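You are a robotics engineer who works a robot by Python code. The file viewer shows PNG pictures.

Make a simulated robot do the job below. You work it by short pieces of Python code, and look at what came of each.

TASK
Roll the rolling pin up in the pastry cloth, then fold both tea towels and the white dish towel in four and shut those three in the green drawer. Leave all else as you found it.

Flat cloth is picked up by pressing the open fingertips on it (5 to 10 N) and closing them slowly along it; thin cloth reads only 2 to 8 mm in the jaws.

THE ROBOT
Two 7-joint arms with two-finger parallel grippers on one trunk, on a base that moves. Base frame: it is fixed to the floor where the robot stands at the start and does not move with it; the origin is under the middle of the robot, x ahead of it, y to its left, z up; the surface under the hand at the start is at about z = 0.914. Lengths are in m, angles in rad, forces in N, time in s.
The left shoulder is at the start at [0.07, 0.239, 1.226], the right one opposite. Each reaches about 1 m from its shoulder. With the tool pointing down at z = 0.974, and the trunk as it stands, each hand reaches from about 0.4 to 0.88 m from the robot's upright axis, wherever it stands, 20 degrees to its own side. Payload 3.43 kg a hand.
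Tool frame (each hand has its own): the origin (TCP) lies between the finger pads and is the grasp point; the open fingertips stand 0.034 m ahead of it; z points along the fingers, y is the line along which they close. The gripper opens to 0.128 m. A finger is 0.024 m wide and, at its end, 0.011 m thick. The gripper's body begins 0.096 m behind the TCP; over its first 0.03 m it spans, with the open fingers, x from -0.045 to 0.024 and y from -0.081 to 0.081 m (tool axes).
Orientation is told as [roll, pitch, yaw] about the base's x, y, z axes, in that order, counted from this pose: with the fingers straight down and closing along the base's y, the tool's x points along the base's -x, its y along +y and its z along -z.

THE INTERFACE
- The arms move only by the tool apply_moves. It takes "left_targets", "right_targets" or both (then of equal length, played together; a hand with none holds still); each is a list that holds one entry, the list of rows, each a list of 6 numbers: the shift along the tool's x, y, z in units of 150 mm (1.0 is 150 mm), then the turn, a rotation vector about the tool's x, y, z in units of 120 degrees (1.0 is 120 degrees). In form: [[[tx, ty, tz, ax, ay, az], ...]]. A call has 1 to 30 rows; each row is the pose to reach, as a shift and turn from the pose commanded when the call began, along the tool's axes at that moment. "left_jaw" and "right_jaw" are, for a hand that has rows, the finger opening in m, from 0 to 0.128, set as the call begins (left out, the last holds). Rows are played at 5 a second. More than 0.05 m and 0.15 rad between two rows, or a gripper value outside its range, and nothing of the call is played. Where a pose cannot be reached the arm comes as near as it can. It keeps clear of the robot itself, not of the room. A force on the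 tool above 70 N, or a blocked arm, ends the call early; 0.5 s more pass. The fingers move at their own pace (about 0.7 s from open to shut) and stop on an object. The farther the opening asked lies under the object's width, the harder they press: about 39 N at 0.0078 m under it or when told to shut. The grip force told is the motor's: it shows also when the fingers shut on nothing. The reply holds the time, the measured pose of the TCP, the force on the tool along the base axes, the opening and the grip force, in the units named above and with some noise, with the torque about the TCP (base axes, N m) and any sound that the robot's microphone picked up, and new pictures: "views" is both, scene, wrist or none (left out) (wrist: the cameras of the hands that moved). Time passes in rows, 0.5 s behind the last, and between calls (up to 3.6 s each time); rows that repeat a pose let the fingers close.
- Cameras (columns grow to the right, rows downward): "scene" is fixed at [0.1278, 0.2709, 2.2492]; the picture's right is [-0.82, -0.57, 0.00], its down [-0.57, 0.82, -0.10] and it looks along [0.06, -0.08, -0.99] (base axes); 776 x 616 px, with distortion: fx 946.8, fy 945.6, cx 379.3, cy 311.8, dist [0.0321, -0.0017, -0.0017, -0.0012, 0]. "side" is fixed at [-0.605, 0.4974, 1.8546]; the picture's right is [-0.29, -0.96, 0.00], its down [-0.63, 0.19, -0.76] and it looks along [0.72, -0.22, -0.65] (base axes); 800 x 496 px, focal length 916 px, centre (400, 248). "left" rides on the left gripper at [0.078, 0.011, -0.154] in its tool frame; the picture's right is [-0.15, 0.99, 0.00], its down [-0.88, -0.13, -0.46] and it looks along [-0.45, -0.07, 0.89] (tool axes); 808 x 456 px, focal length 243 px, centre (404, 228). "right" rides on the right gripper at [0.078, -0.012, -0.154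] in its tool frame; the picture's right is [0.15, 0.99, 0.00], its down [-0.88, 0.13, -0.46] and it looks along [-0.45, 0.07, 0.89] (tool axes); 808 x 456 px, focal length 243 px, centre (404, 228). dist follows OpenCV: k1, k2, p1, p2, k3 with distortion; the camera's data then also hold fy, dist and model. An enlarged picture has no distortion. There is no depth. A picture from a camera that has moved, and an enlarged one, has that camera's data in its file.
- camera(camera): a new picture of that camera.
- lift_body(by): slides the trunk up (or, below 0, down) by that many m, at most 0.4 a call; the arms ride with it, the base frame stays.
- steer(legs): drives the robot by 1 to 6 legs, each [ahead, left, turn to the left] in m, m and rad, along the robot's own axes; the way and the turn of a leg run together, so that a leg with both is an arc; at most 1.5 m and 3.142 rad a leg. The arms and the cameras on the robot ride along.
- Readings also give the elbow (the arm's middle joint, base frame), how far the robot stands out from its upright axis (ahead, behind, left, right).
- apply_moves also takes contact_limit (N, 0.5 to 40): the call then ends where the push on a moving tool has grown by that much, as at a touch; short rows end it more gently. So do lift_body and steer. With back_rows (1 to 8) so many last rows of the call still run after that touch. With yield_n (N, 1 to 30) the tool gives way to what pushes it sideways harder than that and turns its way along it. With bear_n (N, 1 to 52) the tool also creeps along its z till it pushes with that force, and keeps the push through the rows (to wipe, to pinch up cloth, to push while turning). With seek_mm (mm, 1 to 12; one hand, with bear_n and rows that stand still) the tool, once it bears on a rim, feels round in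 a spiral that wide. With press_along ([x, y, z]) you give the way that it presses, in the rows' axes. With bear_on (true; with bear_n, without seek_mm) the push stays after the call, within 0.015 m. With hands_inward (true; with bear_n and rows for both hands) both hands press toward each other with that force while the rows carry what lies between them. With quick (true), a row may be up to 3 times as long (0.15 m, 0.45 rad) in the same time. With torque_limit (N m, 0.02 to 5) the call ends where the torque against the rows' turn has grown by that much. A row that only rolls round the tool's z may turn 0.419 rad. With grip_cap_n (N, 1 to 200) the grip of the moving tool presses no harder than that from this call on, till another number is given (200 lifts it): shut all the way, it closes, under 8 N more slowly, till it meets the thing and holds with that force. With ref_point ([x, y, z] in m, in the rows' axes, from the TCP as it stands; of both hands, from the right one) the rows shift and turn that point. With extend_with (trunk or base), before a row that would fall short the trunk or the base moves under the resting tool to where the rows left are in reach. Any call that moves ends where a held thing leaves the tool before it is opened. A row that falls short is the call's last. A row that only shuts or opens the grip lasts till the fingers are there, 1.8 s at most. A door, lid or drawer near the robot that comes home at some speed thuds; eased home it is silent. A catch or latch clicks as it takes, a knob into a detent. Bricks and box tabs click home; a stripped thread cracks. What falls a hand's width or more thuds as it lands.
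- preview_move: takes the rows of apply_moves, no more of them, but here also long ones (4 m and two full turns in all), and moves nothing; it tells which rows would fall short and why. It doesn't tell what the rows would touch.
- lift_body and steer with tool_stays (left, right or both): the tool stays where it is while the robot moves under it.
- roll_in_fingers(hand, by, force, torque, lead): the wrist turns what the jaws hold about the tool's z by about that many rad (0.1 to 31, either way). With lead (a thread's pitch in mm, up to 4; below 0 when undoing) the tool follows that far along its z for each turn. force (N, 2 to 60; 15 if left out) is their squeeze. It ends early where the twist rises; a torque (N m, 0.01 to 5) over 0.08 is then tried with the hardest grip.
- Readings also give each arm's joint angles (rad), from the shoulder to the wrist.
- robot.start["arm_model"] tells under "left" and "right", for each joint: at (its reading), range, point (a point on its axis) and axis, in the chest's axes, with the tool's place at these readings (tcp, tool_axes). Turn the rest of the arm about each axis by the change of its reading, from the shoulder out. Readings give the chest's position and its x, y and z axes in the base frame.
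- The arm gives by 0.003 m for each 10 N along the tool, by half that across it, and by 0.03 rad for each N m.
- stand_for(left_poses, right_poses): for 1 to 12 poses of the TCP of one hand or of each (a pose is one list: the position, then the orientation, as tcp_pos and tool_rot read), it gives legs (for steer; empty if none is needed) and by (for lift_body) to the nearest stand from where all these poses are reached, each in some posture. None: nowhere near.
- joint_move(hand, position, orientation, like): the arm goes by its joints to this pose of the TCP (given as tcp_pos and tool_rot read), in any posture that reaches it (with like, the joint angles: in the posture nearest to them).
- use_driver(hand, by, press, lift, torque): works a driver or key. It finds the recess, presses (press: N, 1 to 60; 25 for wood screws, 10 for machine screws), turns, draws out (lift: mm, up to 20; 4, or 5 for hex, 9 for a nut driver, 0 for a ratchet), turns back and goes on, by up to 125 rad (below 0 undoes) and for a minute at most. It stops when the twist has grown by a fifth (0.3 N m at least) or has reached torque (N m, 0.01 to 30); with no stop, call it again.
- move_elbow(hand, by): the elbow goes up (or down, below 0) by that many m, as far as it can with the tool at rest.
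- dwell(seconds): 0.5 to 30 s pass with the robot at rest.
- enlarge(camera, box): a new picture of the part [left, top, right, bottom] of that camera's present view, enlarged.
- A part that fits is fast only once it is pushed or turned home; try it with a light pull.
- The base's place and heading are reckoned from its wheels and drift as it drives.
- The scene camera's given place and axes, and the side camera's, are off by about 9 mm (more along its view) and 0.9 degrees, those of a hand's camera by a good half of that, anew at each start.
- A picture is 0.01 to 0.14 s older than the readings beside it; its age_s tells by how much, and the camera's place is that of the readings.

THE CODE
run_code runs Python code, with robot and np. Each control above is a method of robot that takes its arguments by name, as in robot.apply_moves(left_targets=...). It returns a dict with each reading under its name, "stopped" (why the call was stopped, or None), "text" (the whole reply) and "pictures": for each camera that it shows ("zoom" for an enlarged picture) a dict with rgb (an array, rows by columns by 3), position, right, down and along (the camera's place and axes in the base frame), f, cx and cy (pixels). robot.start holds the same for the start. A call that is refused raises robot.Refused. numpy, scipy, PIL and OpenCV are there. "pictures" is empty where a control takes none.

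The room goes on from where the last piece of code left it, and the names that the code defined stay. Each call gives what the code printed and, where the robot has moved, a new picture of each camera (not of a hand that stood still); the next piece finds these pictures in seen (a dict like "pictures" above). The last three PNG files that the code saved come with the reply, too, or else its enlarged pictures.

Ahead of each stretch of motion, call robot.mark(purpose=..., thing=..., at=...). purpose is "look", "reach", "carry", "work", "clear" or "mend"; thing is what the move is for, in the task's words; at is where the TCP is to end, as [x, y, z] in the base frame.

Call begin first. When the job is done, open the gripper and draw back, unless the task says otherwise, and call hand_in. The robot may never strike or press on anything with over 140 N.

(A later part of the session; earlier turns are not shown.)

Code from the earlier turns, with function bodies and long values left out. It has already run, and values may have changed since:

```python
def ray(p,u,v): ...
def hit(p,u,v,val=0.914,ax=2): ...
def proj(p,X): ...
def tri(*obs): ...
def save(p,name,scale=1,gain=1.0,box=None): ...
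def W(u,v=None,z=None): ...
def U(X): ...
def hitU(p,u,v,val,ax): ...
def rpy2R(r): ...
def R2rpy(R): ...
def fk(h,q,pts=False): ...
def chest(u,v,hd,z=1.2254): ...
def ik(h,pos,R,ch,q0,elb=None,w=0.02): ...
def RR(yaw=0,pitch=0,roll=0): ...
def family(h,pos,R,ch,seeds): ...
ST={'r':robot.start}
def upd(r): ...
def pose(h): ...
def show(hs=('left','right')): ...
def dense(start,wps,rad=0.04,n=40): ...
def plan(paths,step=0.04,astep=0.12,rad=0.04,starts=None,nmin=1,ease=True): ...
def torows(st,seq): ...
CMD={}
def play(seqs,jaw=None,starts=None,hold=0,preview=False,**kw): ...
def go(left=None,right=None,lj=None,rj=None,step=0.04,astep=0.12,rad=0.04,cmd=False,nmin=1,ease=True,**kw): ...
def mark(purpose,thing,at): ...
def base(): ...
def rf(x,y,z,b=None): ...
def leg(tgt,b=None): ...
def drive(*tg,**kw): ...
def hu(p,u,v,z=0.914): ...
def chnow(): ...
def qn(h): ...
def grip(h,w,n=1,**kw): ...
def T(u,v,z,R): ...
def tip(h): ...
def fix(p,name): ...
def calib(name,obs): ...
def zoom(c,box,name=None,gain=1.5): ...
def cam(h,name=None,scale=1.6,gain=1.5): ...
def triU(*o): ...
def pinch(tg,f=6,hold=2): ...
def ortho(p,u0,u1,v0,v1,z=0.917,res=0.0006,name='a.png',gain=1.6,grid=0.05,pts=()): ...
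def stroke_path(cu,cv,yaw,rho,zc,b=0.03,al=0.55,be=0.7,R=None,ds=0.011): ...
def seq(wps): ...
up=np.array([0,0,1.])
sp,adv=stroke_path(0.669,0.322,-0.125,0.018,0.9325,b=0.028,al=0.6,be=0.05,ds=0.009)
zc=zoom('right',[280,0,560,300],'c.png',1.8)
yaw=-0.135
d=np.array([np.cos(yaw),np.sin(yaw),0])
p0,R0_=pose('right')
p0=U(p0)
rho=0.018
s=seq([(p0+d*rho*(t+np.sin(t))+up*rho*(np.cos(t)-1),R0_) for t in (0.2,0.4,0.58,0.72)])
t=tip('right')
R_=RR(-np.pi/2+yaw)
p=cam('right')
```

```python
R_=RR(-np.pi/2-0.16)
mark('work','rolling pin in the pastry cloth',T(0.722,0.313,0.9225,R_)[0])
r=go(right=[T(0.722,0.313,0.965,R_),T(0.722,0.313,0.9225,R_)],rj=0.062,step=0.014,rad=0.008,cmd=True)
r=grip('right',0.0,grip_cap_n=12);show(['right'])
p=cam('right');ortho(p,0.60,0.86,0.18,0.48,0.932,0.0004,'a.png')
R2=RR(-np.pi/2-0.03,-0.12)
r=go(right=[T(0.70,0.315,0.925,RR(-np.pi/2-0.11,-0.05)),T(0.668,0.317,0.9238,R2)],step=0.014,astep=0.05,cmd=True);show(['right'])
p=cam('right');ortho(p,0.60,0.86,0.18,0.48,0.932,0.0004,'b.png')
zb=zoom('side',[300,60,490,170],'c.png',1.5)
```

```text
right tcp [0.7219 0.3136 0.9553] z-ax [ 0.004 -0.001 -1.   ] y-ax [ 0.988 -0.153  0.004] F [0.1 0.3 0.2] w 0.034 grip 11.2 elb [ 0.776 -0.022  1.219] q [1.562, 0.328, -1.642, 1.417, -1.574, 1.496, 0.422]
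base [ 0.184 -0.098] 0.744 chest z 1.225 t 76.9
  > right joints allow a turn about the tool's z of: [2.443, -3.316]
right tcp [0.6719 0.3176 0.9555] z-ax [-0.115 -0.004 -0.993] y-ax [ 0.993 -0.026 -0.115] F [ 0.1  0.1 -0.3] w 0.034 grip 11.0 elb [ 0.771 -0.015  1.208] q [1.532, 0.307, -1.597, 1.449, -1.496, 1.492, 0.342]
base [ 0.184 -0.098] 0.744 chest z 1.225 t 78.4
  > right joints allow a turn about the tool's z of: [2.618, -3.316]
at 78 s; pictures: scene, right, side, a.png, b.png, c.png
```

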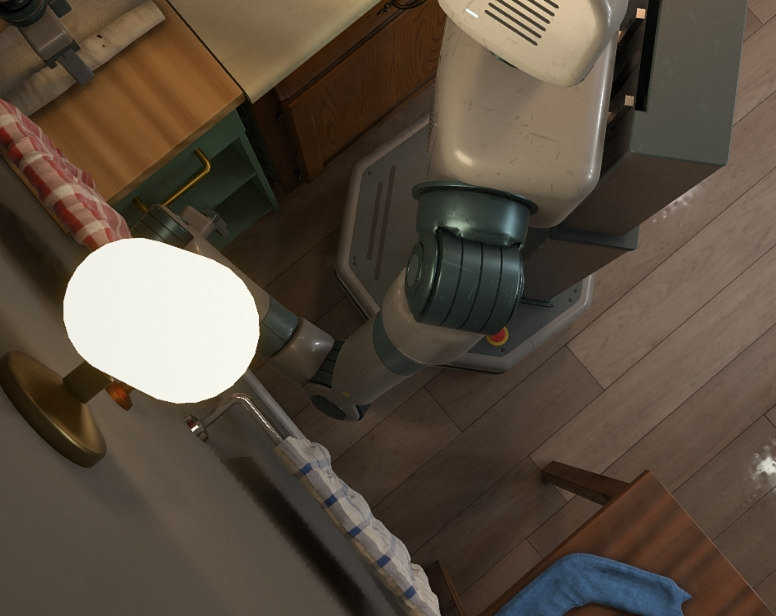

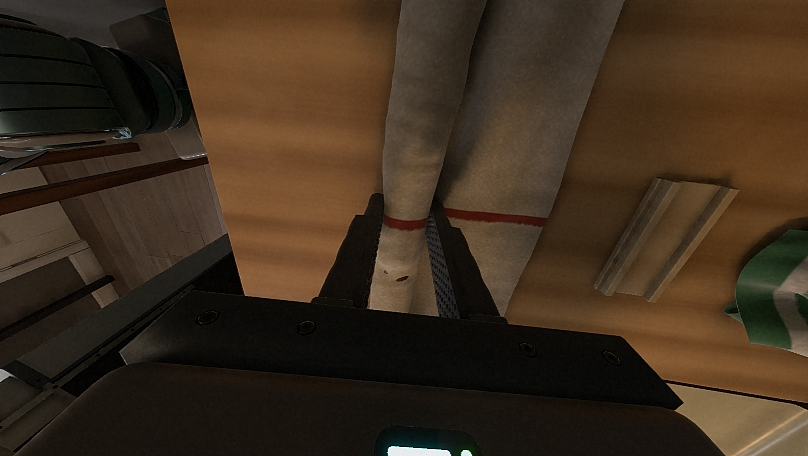

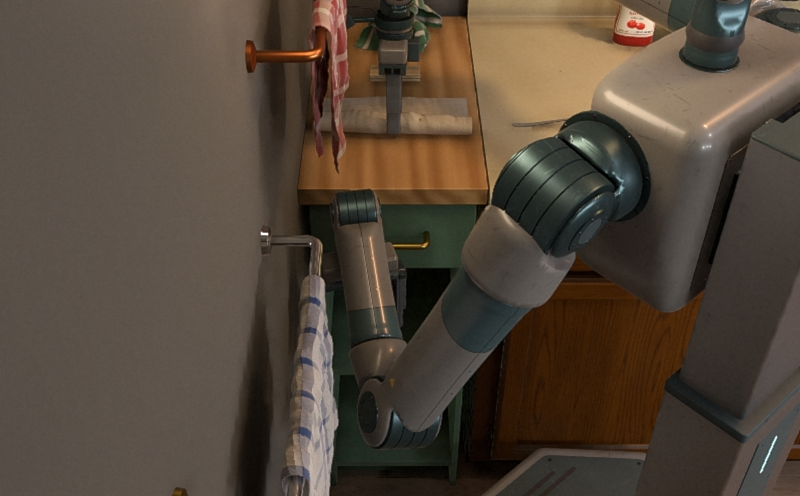

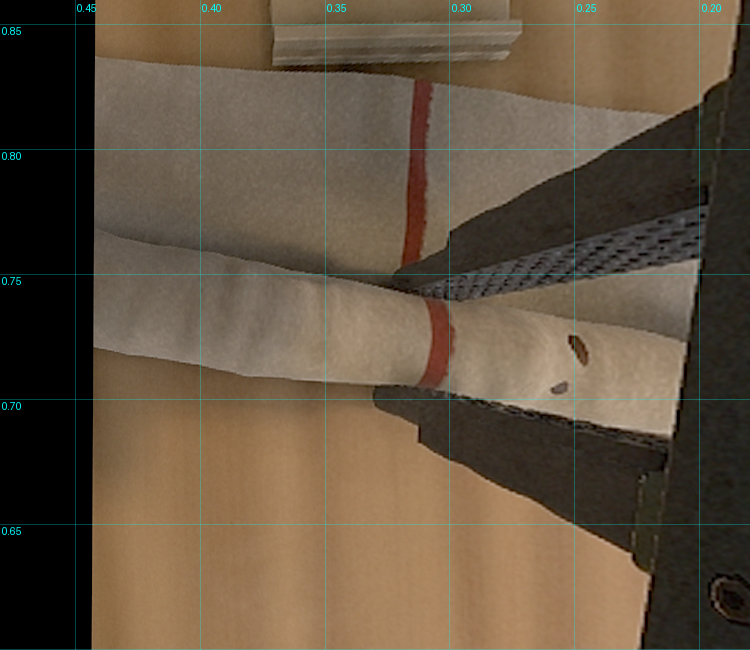

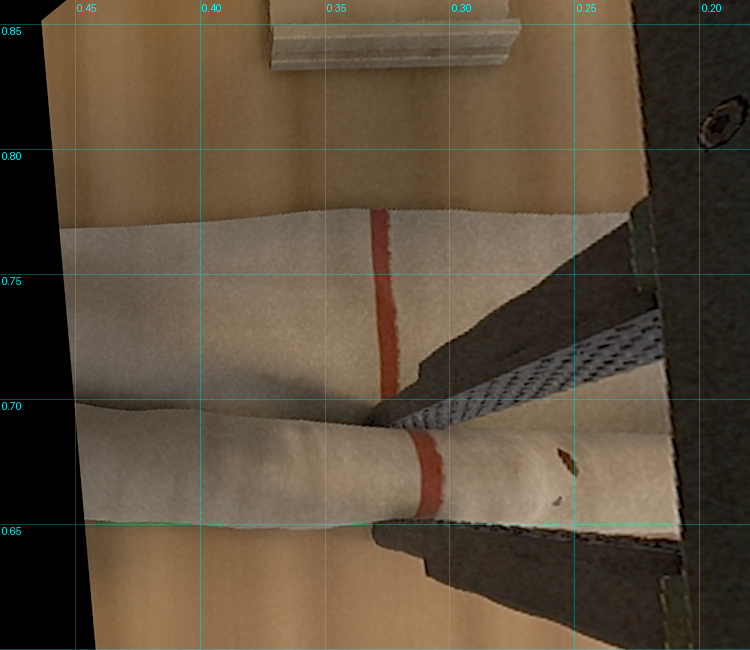

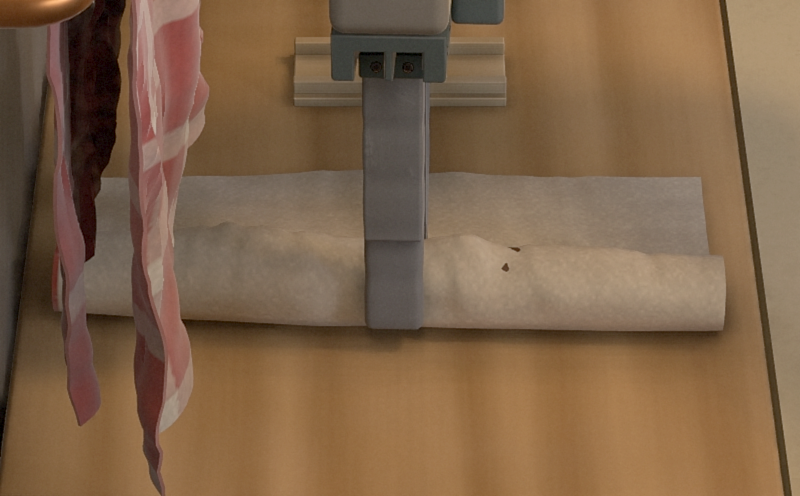

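```python
def stroke(cu,cv,yaw,rho,zc,b=0.028,al=0.6,be=0.72,f=6,pre=()):
    sp,adv=stroke_path(cu,cv,yaw,rho,zc,b=b,al=al,be=be,ds=0.0095);R_=sp[0][1]
    mark('work','rolling pin in the pastry cloth',sp[-1][0])
    go(right=list(pre)+[(sp[0][0]+0.02*up,R_),(sp[0][0]+0.002*up,R_)],rj=0.012,step=0.025,rad=0.012)
    s=seq([(p+0.001*up,R) for p,R in sp])
    r=play({'right':[s[0]]*2+s[1:]},starts={'right':CMD['right']},bear_n=f);CMD.pop('right',None);show(['right']);print(tip('right'),sp[-1][0][2]-0.034,'adv',adv)
R_=RR(-np.pi/2-0.02)
r=go(right=[T(0.668,0.317,0.9245,R2),T(0.668,0.317,0.97,R_)],rj=0.056,step=0.012,cmd=True,ease=False,rad=0)
stroke(0.669,0.316,-0.02,0.0185,0.932)
p=cam('right');ortho(p,0.60,0.86,0.16,0.48,0.932,0.0004,'a.png')
zb=zoom('side',[300,60,490,170],'c.png',1.5)
```

```text
right tcp [0.7454 0.3152 0.9778] z-ax [-0.002  0.002 -1.   ] y-ax [ 1.    -0.016 -0.002] F [-3.6 -0.3 11.4] w 0.012 grip 2.4 elb [ 0.777 -0.025  1.228] q [1.581, 0.333, -1.616, 1.349, -1.553, 1.529, 0.209]
base [ 0.1839 -0.0981] 0.744 chest z 1.2251 t 84.5
  > right joints allow a turn about the tool's z of: [2.793, -3.142]
[0.7453 0.3153 0.9438] 0.9459084059891066 adv 0.052419999999999994
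at 85 s; pictures: scene, right, side, a.png, c.png
```

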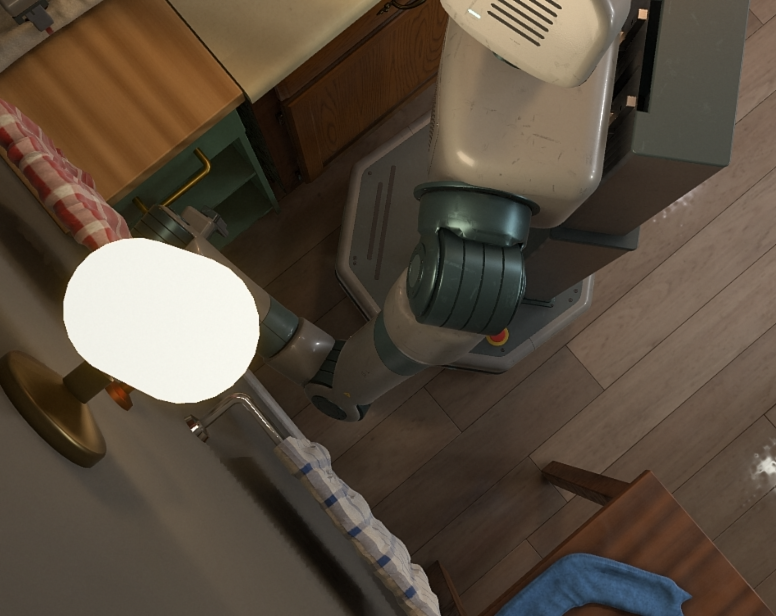

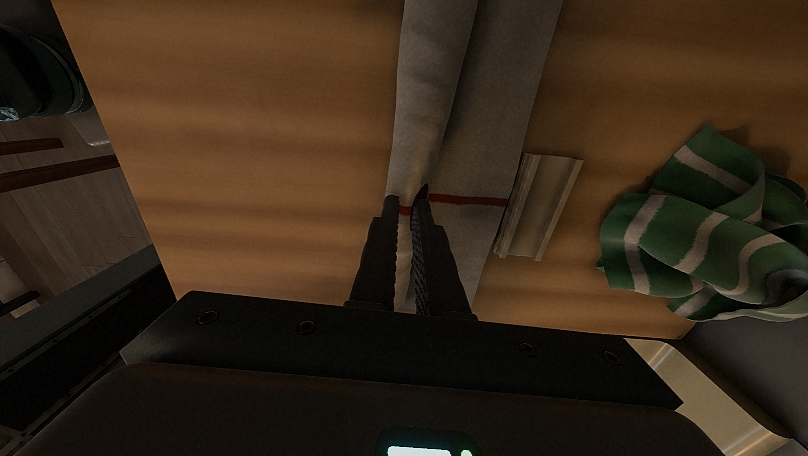

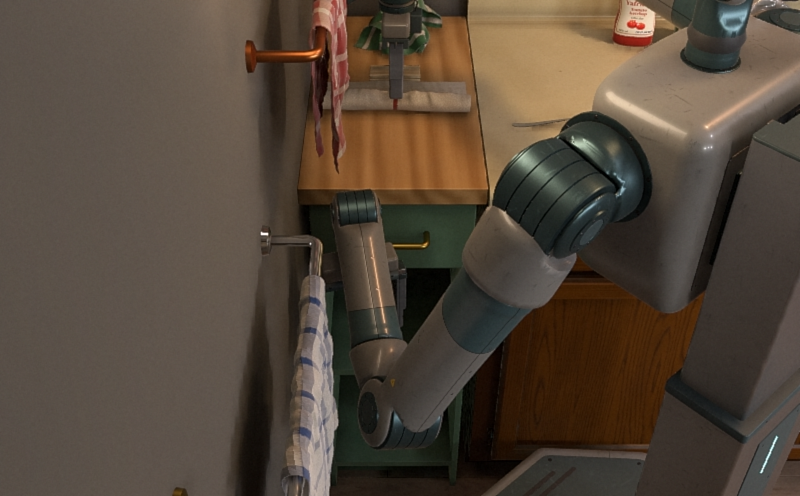

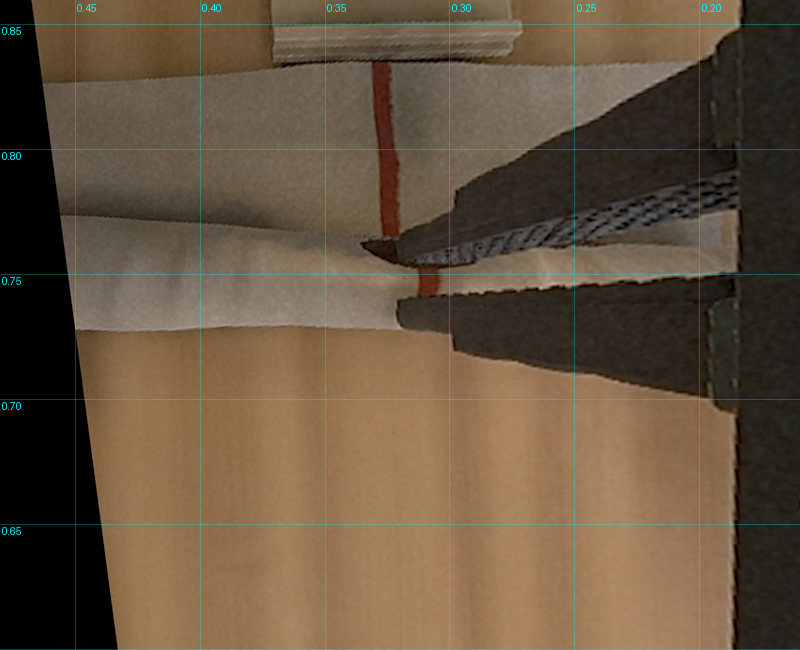

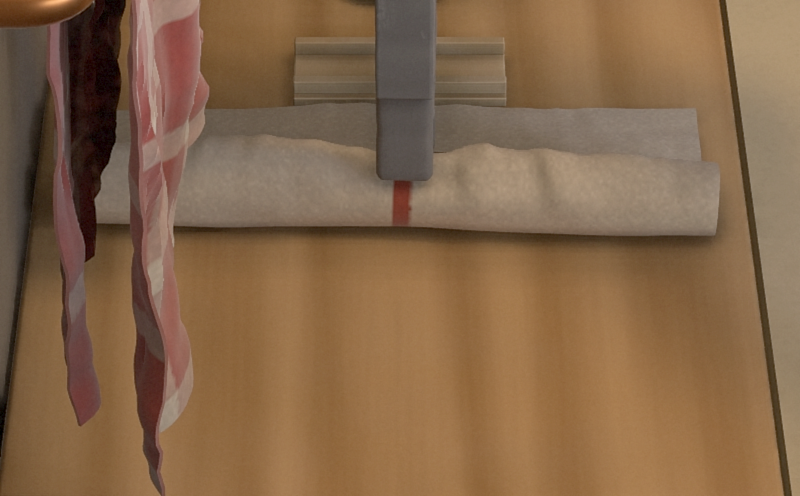

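```python
p0,R0_=pose('right');p0=U(p0)
mark('mend','rolling pin in the pastry cloth',p0+[-0.07,0,0])
r=go(right=[(p0+[-0.07,0.001,0],R0_)],step=0.012);show(['right'])
p=cam('right');ortho(p,0.60,0.86,0.16,0.48,0.932,0.0004,'a.png')
zb=zoom('side',[300,60,490,170],'c.png',1.5)
```

```text
right tcp [0.6775 0.3156 0.9722] z-ax [ 0.005  0.002 -1.   ] y-ax [ 1.    -0.018  0.005] F [ 0.4  0.  -0.1] w 0.0112 grip 0.0 elb [ 0.77  -0.012  1.226] q [1.576, 0.302, -1.62, 1.51, -1.571, 1.524, 0.405]
base [ 0.1839 -0.0981] 0.744 chest z 1.225 t 86.5
  > right joints allow a turn about the tool's z of: [2.618, -3.316]
at 86 s; pictures: scene, right, side, a.png, c.png
```

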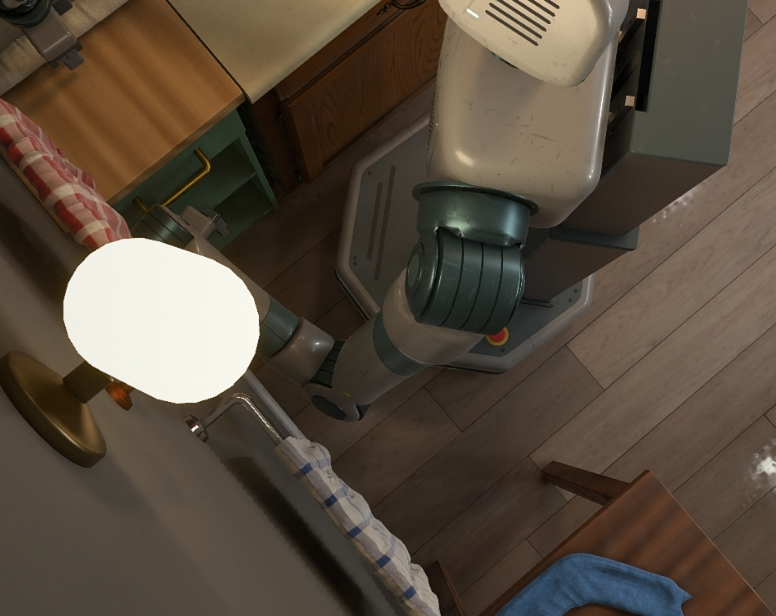

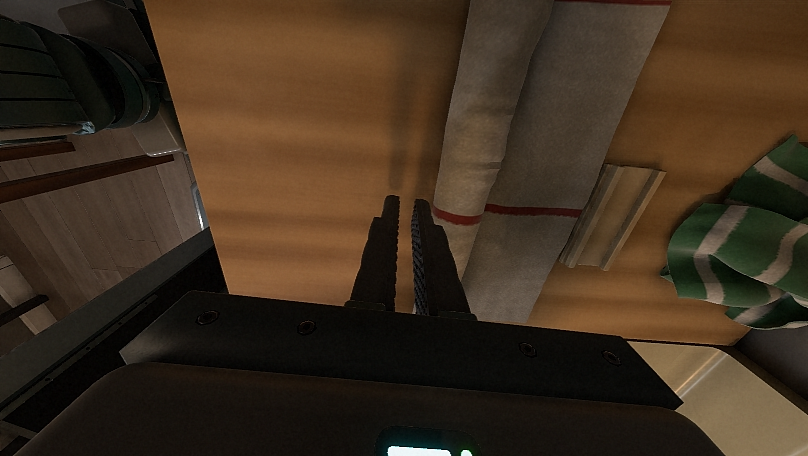

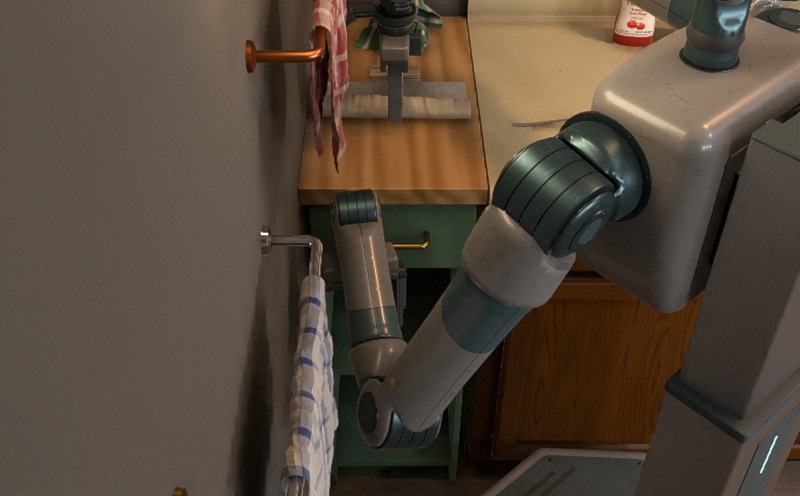

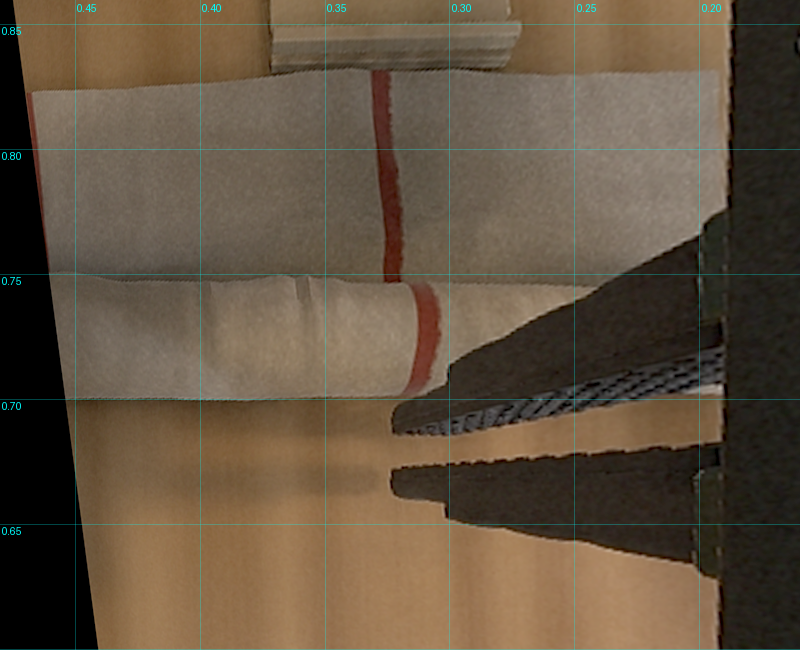

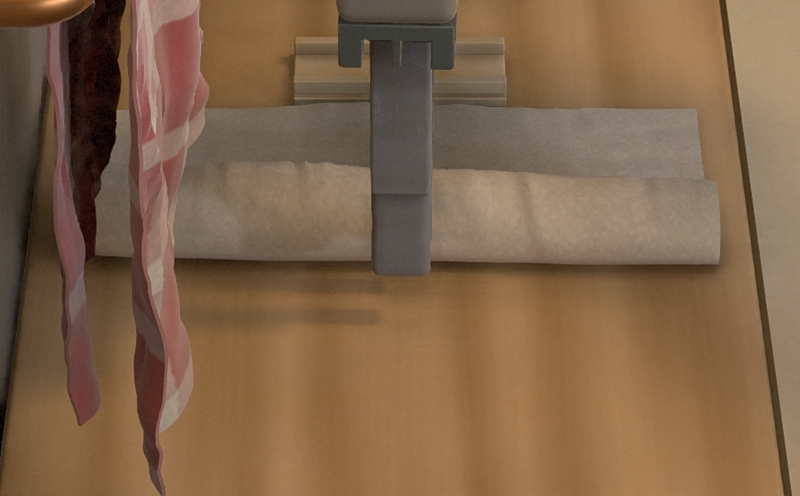

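```python
def stroke(cu,cv,yaw,rho,zc,b=0.018,al=0.4,be=0.7,f=5,pre=()):
    sp,adv=stroke_path(cu,cv,yaw,rho,zc,b=b,al=al,be=be,ds=0.008);R_=sp[0][1]
    mark('work','rolling pin in the pastry cloth',sp[-1][0])
    go(right=list(pre)+[(sp[0][0]+0.02*up,R_),(sp[0][0]+0.002*up,R_)],rj=0.0,step=0.025,rad=0.012)
    s=seq([(p+0.001*up,R) for p,R in sp])
    r=play({'right':[s[0]]*2+s[1:]},starts={'right':CMD['right']},bear_n=f);CMD.pop('right',None);show(['right']);print(tip('right'),sp[-1][0][2]-0.034,'adv',adv)
R_=RR(-np.pi/2-0.01)
stroke(0.723,0.315,-0.01,0.0175,0.932,pre=[T(0.678,0.315,0.968,R_)])
p=cam('right');ortho(p,0.64,0.90,0.16,0.48,0.932,0.0004,'a.png')
zb=zoom('side',[300,50,490,160],'c.png',1.5)
```

```text
right tcp [0.7804 0.3141 0.9747] z-ax [-0.004 -0.005 -1.   ] y-ax [ 1.    -0.011 -0.004] F [-0.2  0.1 -0.1] w 0.0 grip 1.9 elb [ 0.778 -0.026  1.225] q [1.573, 0.339, -1.609, 1.257, -1.557, 1.538, 0.106]
base [ 0.184 -0.098] 0.744 chest z 1.225 t 90.7
  > right joints allow a turn about the tool's z of: [2.793, -2.967]
[0.7803 0.3139 0.9407] 0.9453847382774786 adv 0.037250000000000005
at 91 s; pictures: scene, right, side, a.png, c.png
```

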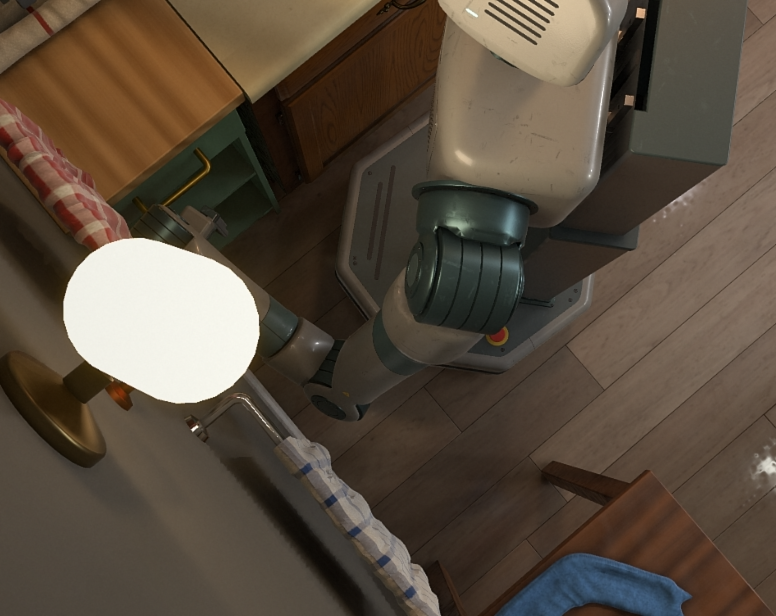

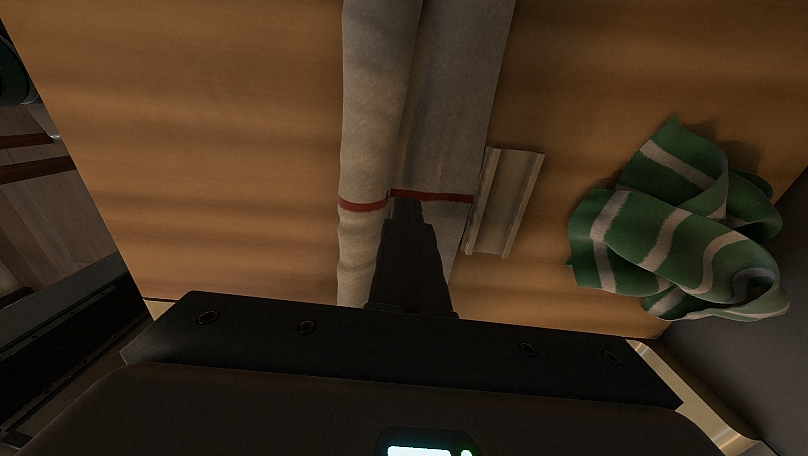

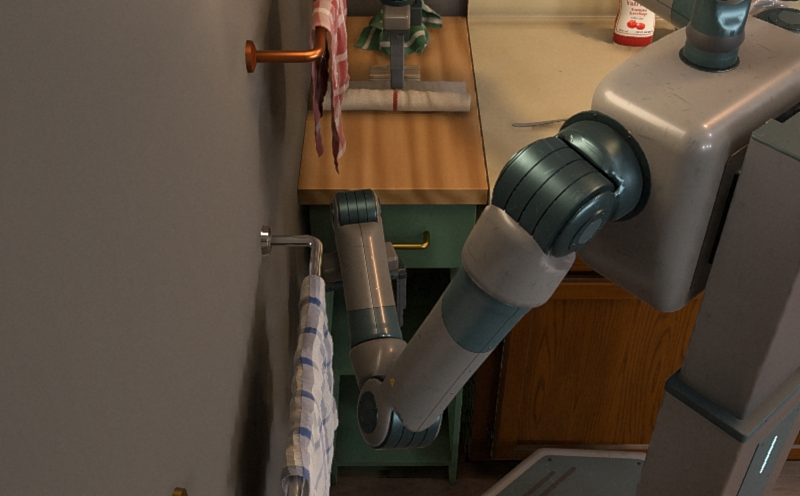

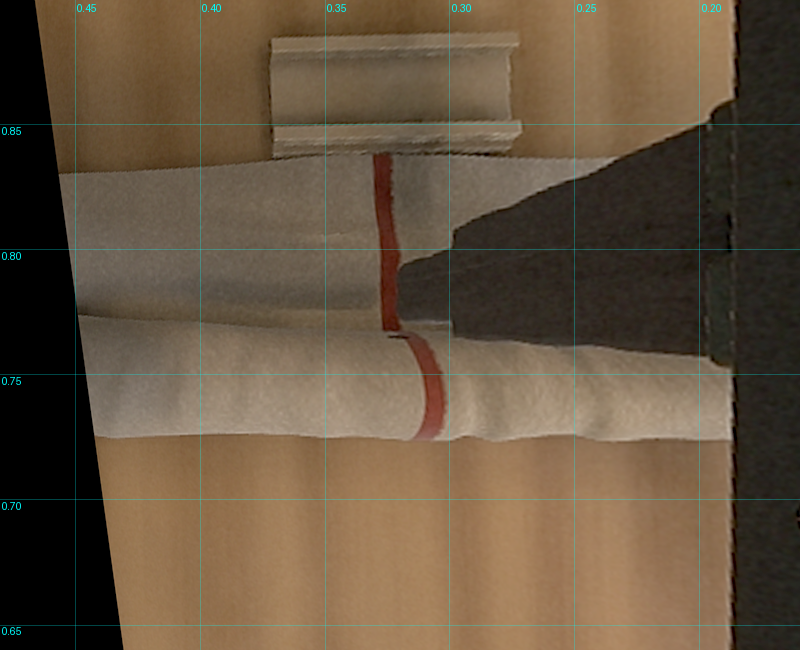

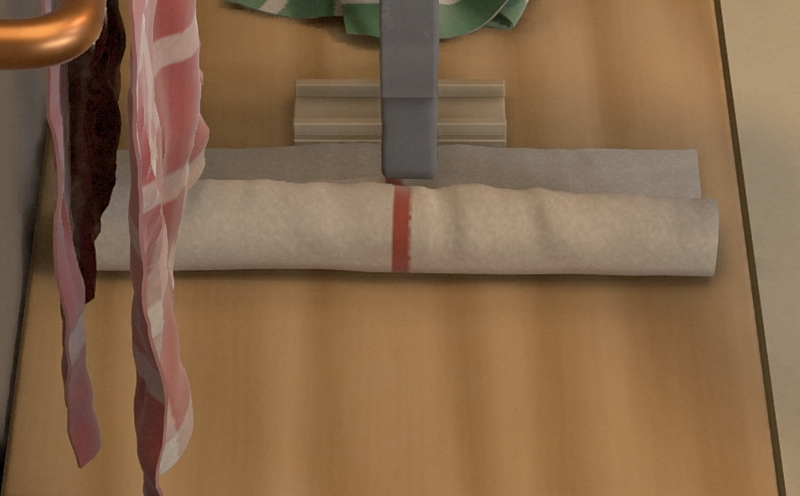

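```python
R_=RR(-np.pi/2-0.01)
mark('work','rolling pin in the pastry cloth',T(0.665,0.316,0.923,R_)[0])
r=go(right=[T(0.782,0.314,0.968,R_)],step=0.02,ease=False)
r=go(right=[T(0.746,0.314,0.968,R_),T(0.746,0.314,0.9225,R_)],rj=0.062,step=0.016,rad=0.008,cmd=True)
r=grip('right',0.0,grip_cap_n=12);show(['right'])
R2=RR(-np.pi/2+0.01)
r=go(right=[T(0.70,0.315,0.925,R_),T(0.665,0.315,0.9235,R2)],step=0.02,astep=0.05,cmd=True);show(['right'])
r=go(right=[T(0.665,0.315,0.9245,R2),T(0.665,0.315,0.968,R2)],rj=0.058,step=0.012,cmd=True,ease=False,rad=0)
p=cam('right');ortho(p,0.60,0.86,0.16,0.48,0.932,0.0004,'a.png')
zb=zoom('side',[300,60,490,170],'c.png',1.5)
```

```text
right tcp [0.7462 0.3143 0.9559] z-ax [-0.    -0.002 -1.   ] y-ax [ 1.    -0.009  0.   ] F [ 0.2 -0.3 -0.1] w 0.0328 grip 10.6 elb [ 0.777 -0.025  1.214] q [1.548, 0.335, -1.616, 1.353, -1.585, 1.513, 0.208]
base [ 0.184 -0.098] 0.744 chest z 1.225 t 96.0
  > right joints allow a turn about the tool's z of: [2.793, -3.142]
right tcp [0.665  0.3153 0.9571] z-ax [-0.     0.002 -1.   ] y-ax [1.    0.008 0.   ] F [-0.5 -0.3 -0.4] w 0.0328 grip 10.7 elb [ 0.768 -0.01   1.214] q [1.548, 0.293, -1.614, 1.531, -1.597, 1.515, 0.408]
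base [ 0.184 -0.098] 0.744 chest z 1.225 t 97.7
  > right joints allow a turn about the tool's z of: [2.618, -3.316]
at 99 s; pictures: scene, right, side, a.png, c.png
```

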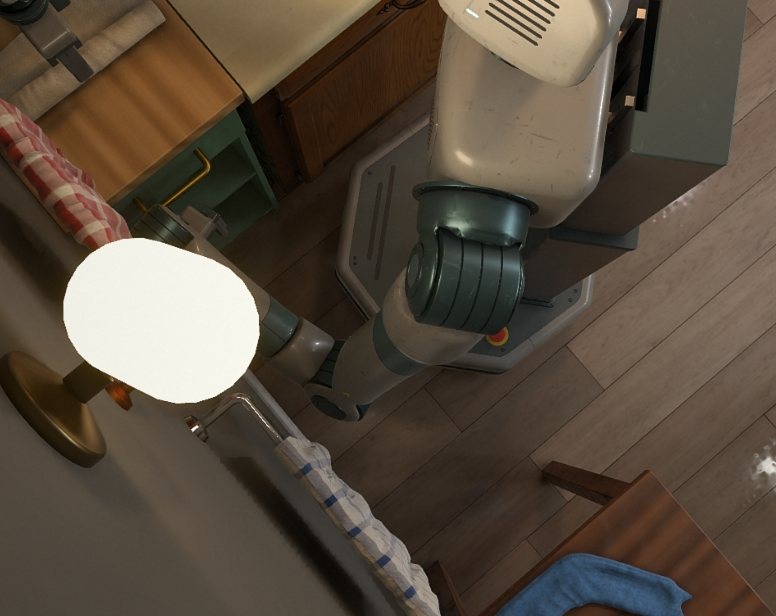

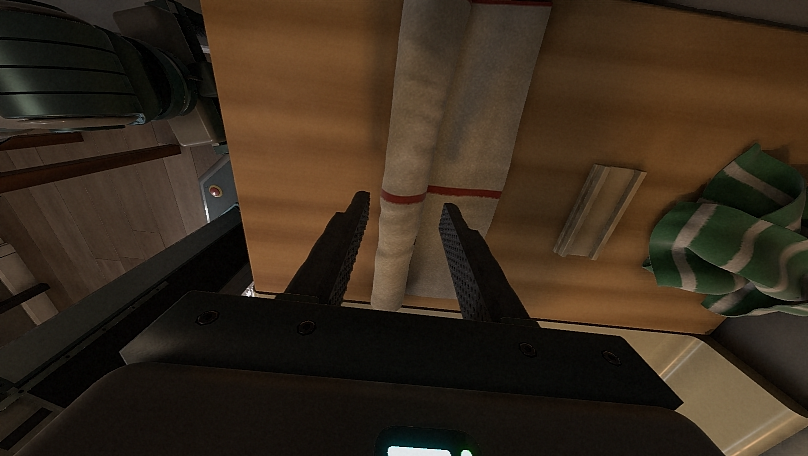

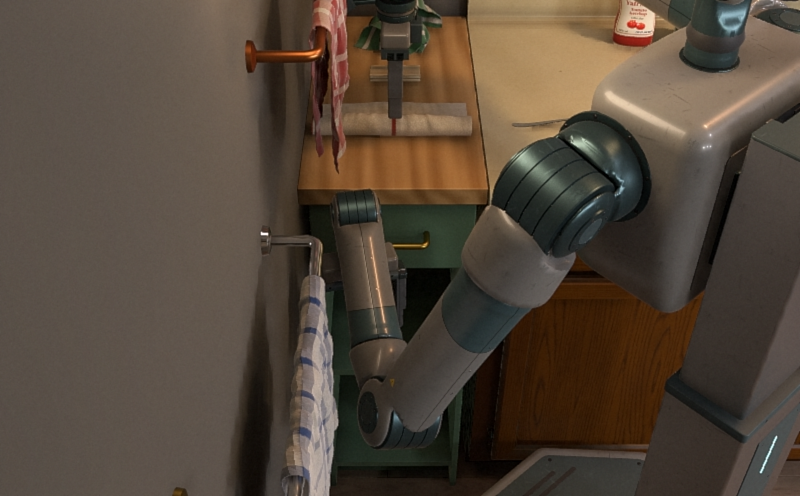

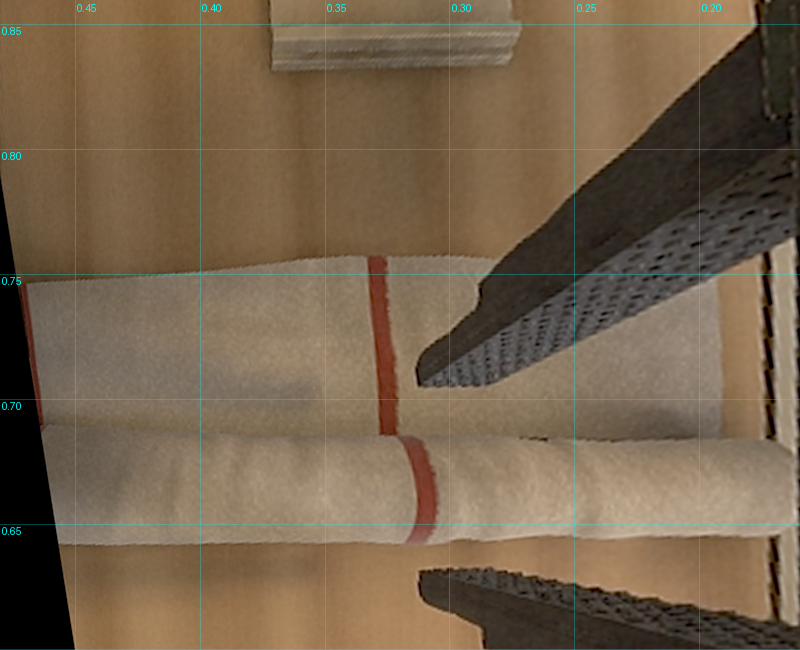

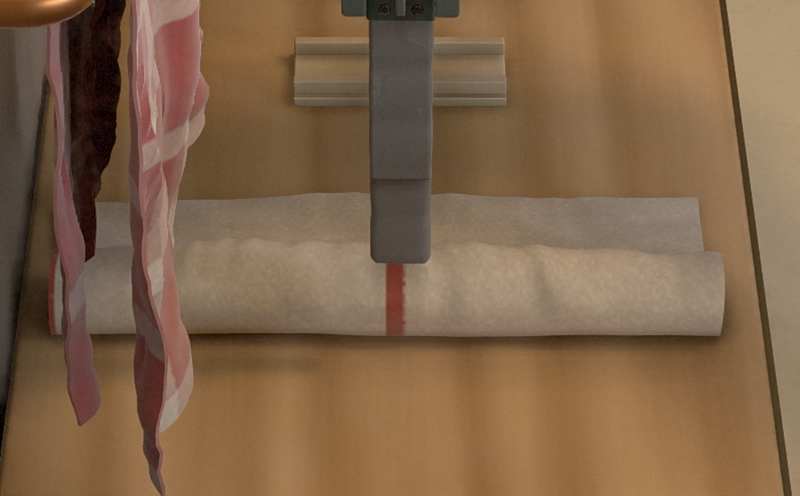

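```python
stroke(0.6635,0.315,0.01,0.018,0.932,b=0.02,al=0.6,be=0.85,f=6)
p=cam('right');ortho(p,0.60,0.86,0.16,0.48,0.932,0.0004,'a.png')
zb=zoom('side',[300,60,490,170],'c.png',1.5)
```

```text
right tcp [0.7298 0.3163 0.9788] z-ax [-0.     0.007 -1.   ] y-ax [1.    0.015 0.   ] F [-4.2 -0.2 11.5] w 0.0008 grip 37.8 elb [ 0.776 -0.023  1.224] q [1.569, 0.33, -1.592, 1.389, -1.573, 1.541, 0.223]
base [ 0.1839 -0.0981] 0.744 chest z 1.2252 t 103.7
  > right joints allow a turn about the tool's z of: [2.793, -3.142]
[0.7298 0.3166 0.9448] 0.9438796966259297 adv 0.0461
at 104 s; pictures: scene, right, side, a.png, c.png
```

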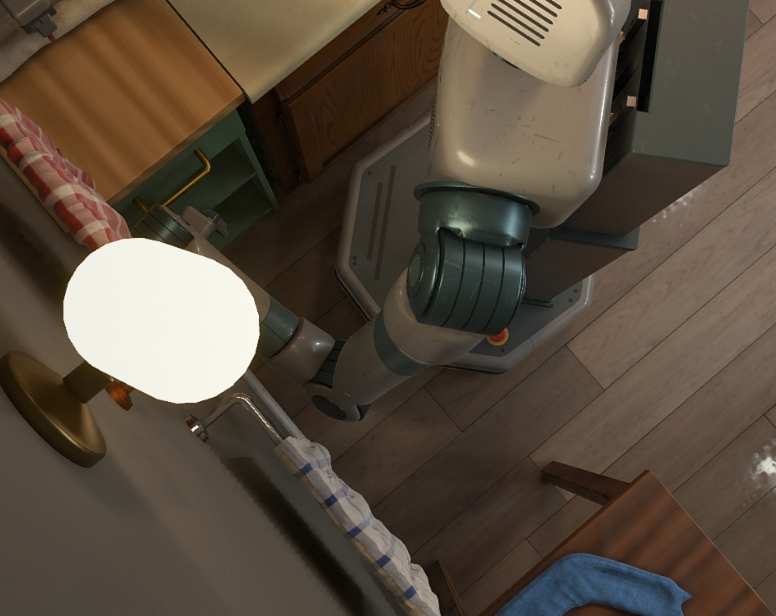

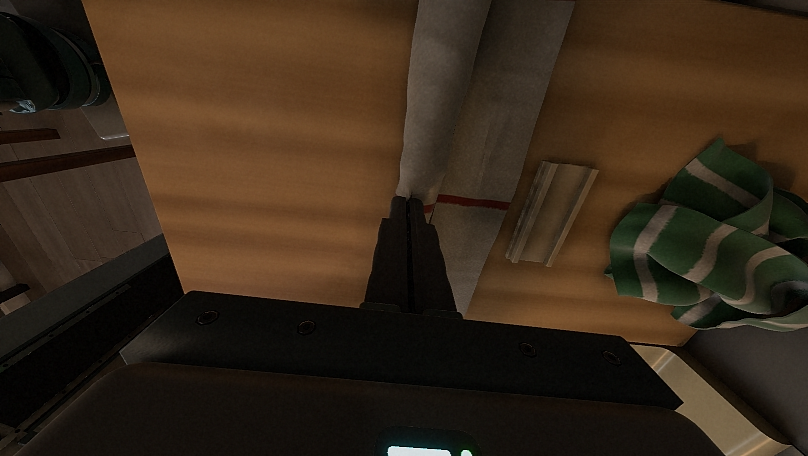

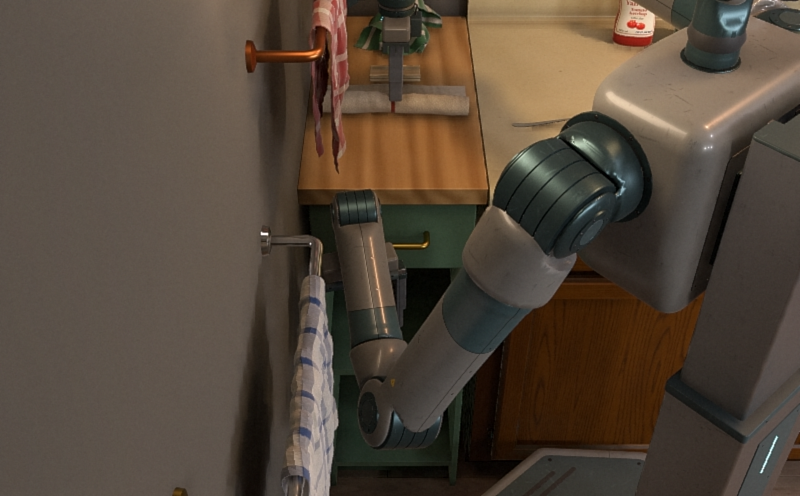

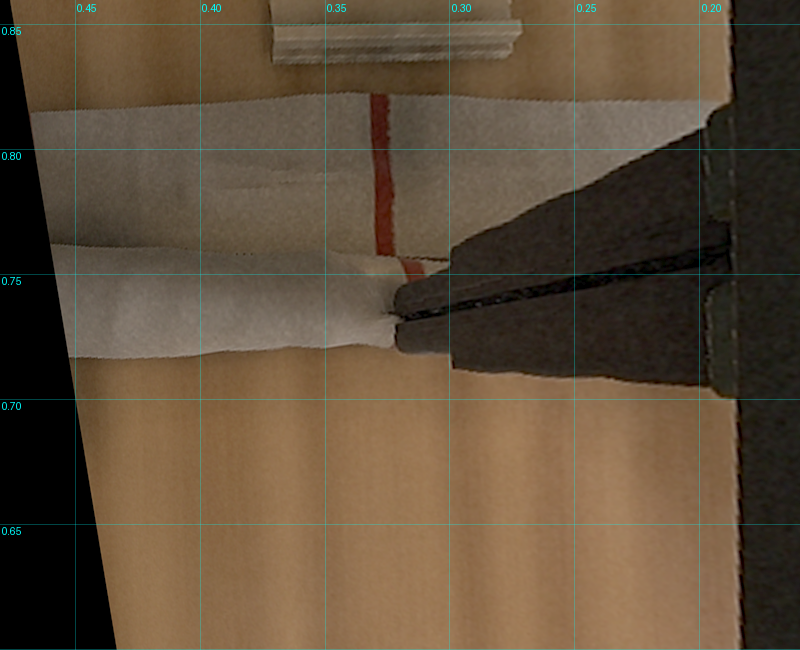

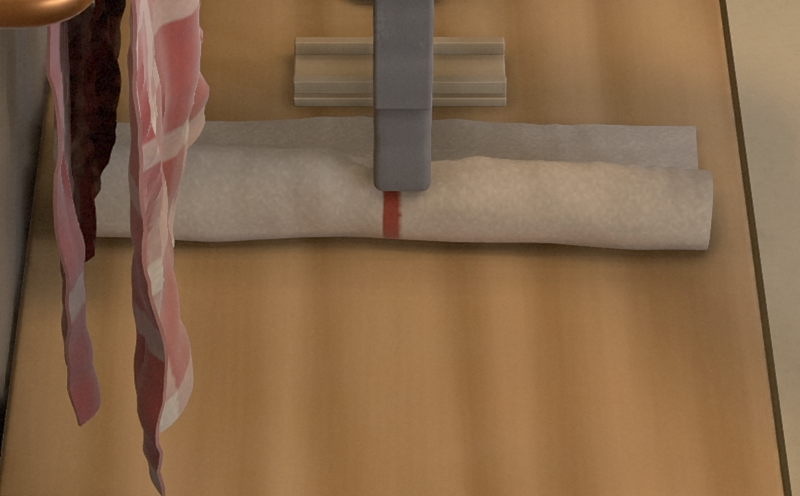

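```python
R_=RR(-np.pi/2+0.0);t=tip('right')
mark('mend','rolling pin in the pastry cloth',T(0.722,0.315,0.972,R_)[0])
r=go(right=[T(t[0],t[1],0.950,R_),T(t[0]-0.003,t[1],0.975,R_)],rj=0.014,step=0.008,ease=False,rad=0,grip_cap_n=200)
r=grip('right',0.0);show(['right'])
p=cam('right');ortho(p,0.60,0.86,0.16,0.48,0.932,0.0004,'a.png')
zb=zoom('side',[300,60,490,170],'c.png',1.5)
```

```text
right tcp [0.7301 0.3159 1.0034] z-ax [ 0.002 -0.007 -1.   ] y-ax [ 1.    -0.004  0.002] F [-0.1 -0.  -0.7] w 0.0 grip 30.3 elb [ 0.774 -0.021  1.239] q [1.604, 0.325, -1.578, 1.386, -1.545, 1.583, 0.244]
base [ 0.1839 -0.0981] 0.744 chest z 1.225 t 105.5
  > right joints allow a turn about the tool's z of: [2.793, -3.142]
at 106 s; pictures: scene, right, side, a.png, c.png
```

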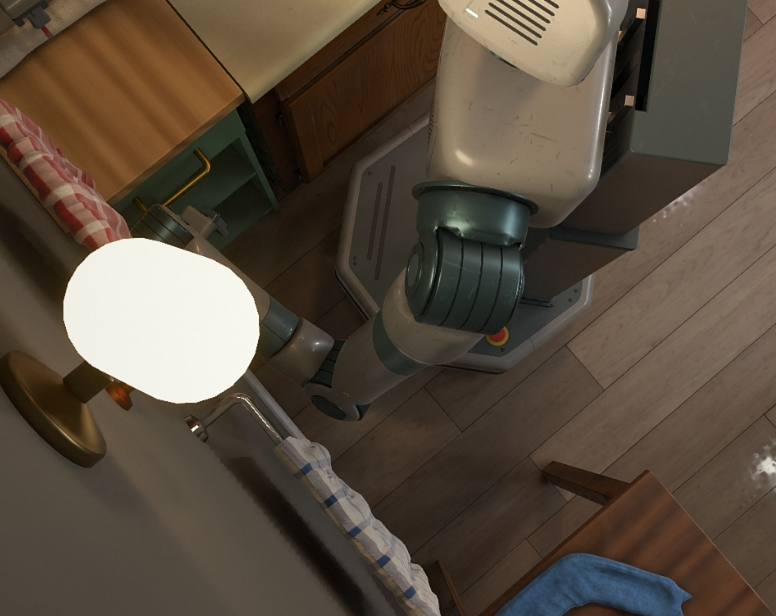

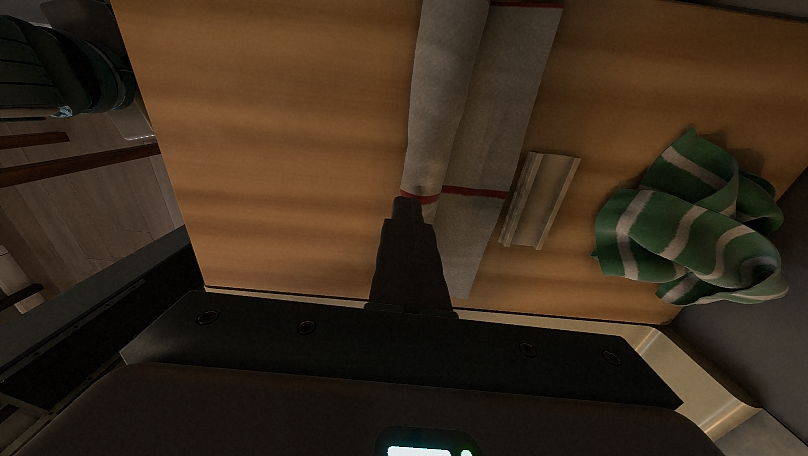

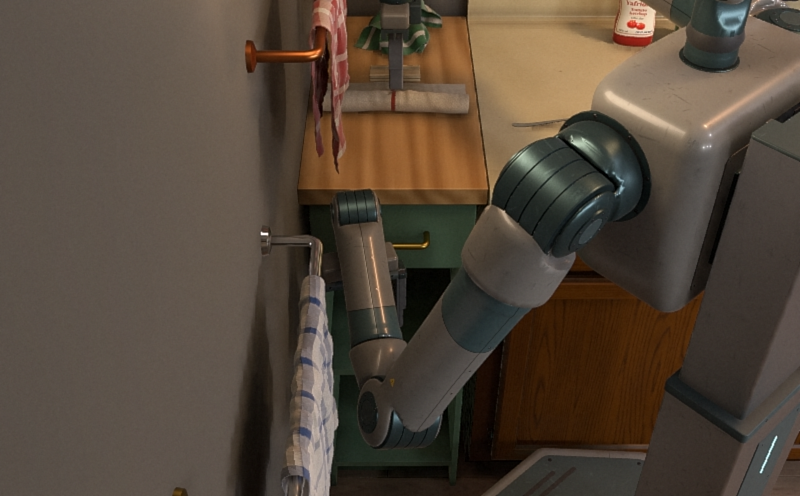

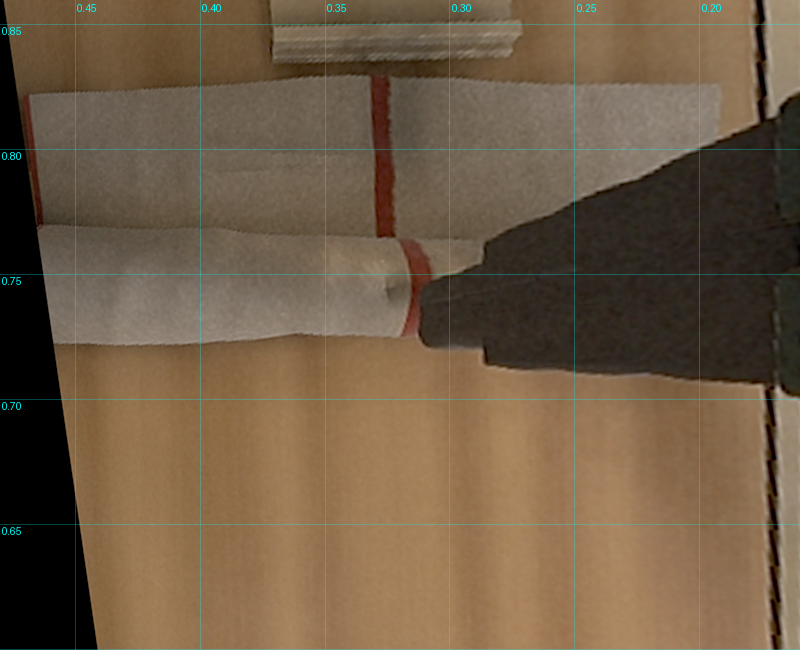

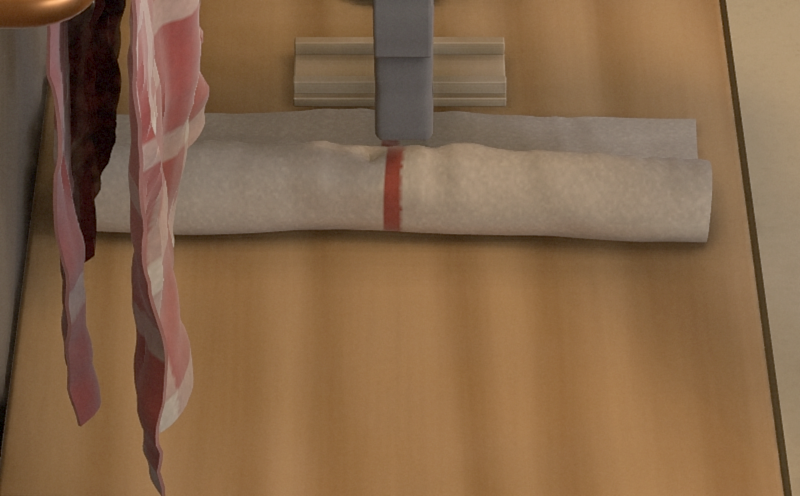

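```python
stroke(0.745,0.316,0.0,0.018,0.932,b=0.02,al=0.5,be=0.85,f=5)
p=cam('right');ortho(p,0.64,0.90,0.16,0.48,0.932,0.0004,'a.png')
zb=zoom('side',[300,50,490,160],'c.png',1.5)
```

```text
right tcp [0.8084 0.3165 0.9777] z-ax [-0.005  0.009 -1.   ] y-ax [ 1.    -0.002 -0.005] F [-7.5 -0.7 11.9] w 0.0 grip 30.0 elb [ 0.777 -0.025  1.221] q [1.562, 0.335, -1.583, 1.161, -1.569, 1.543, 0.005]
base [ 0.1839 -0.0981] 0.744 chest z 1.2252 t 109.5
  > right joints allow a turn about the tool's z of: [2.967, -2.967]
[0.8082 0.3168 0.9437] 0.9438796966259297 adv 0.0443
at 110 s; pictures: scene, right, side, a.png, c.png
```

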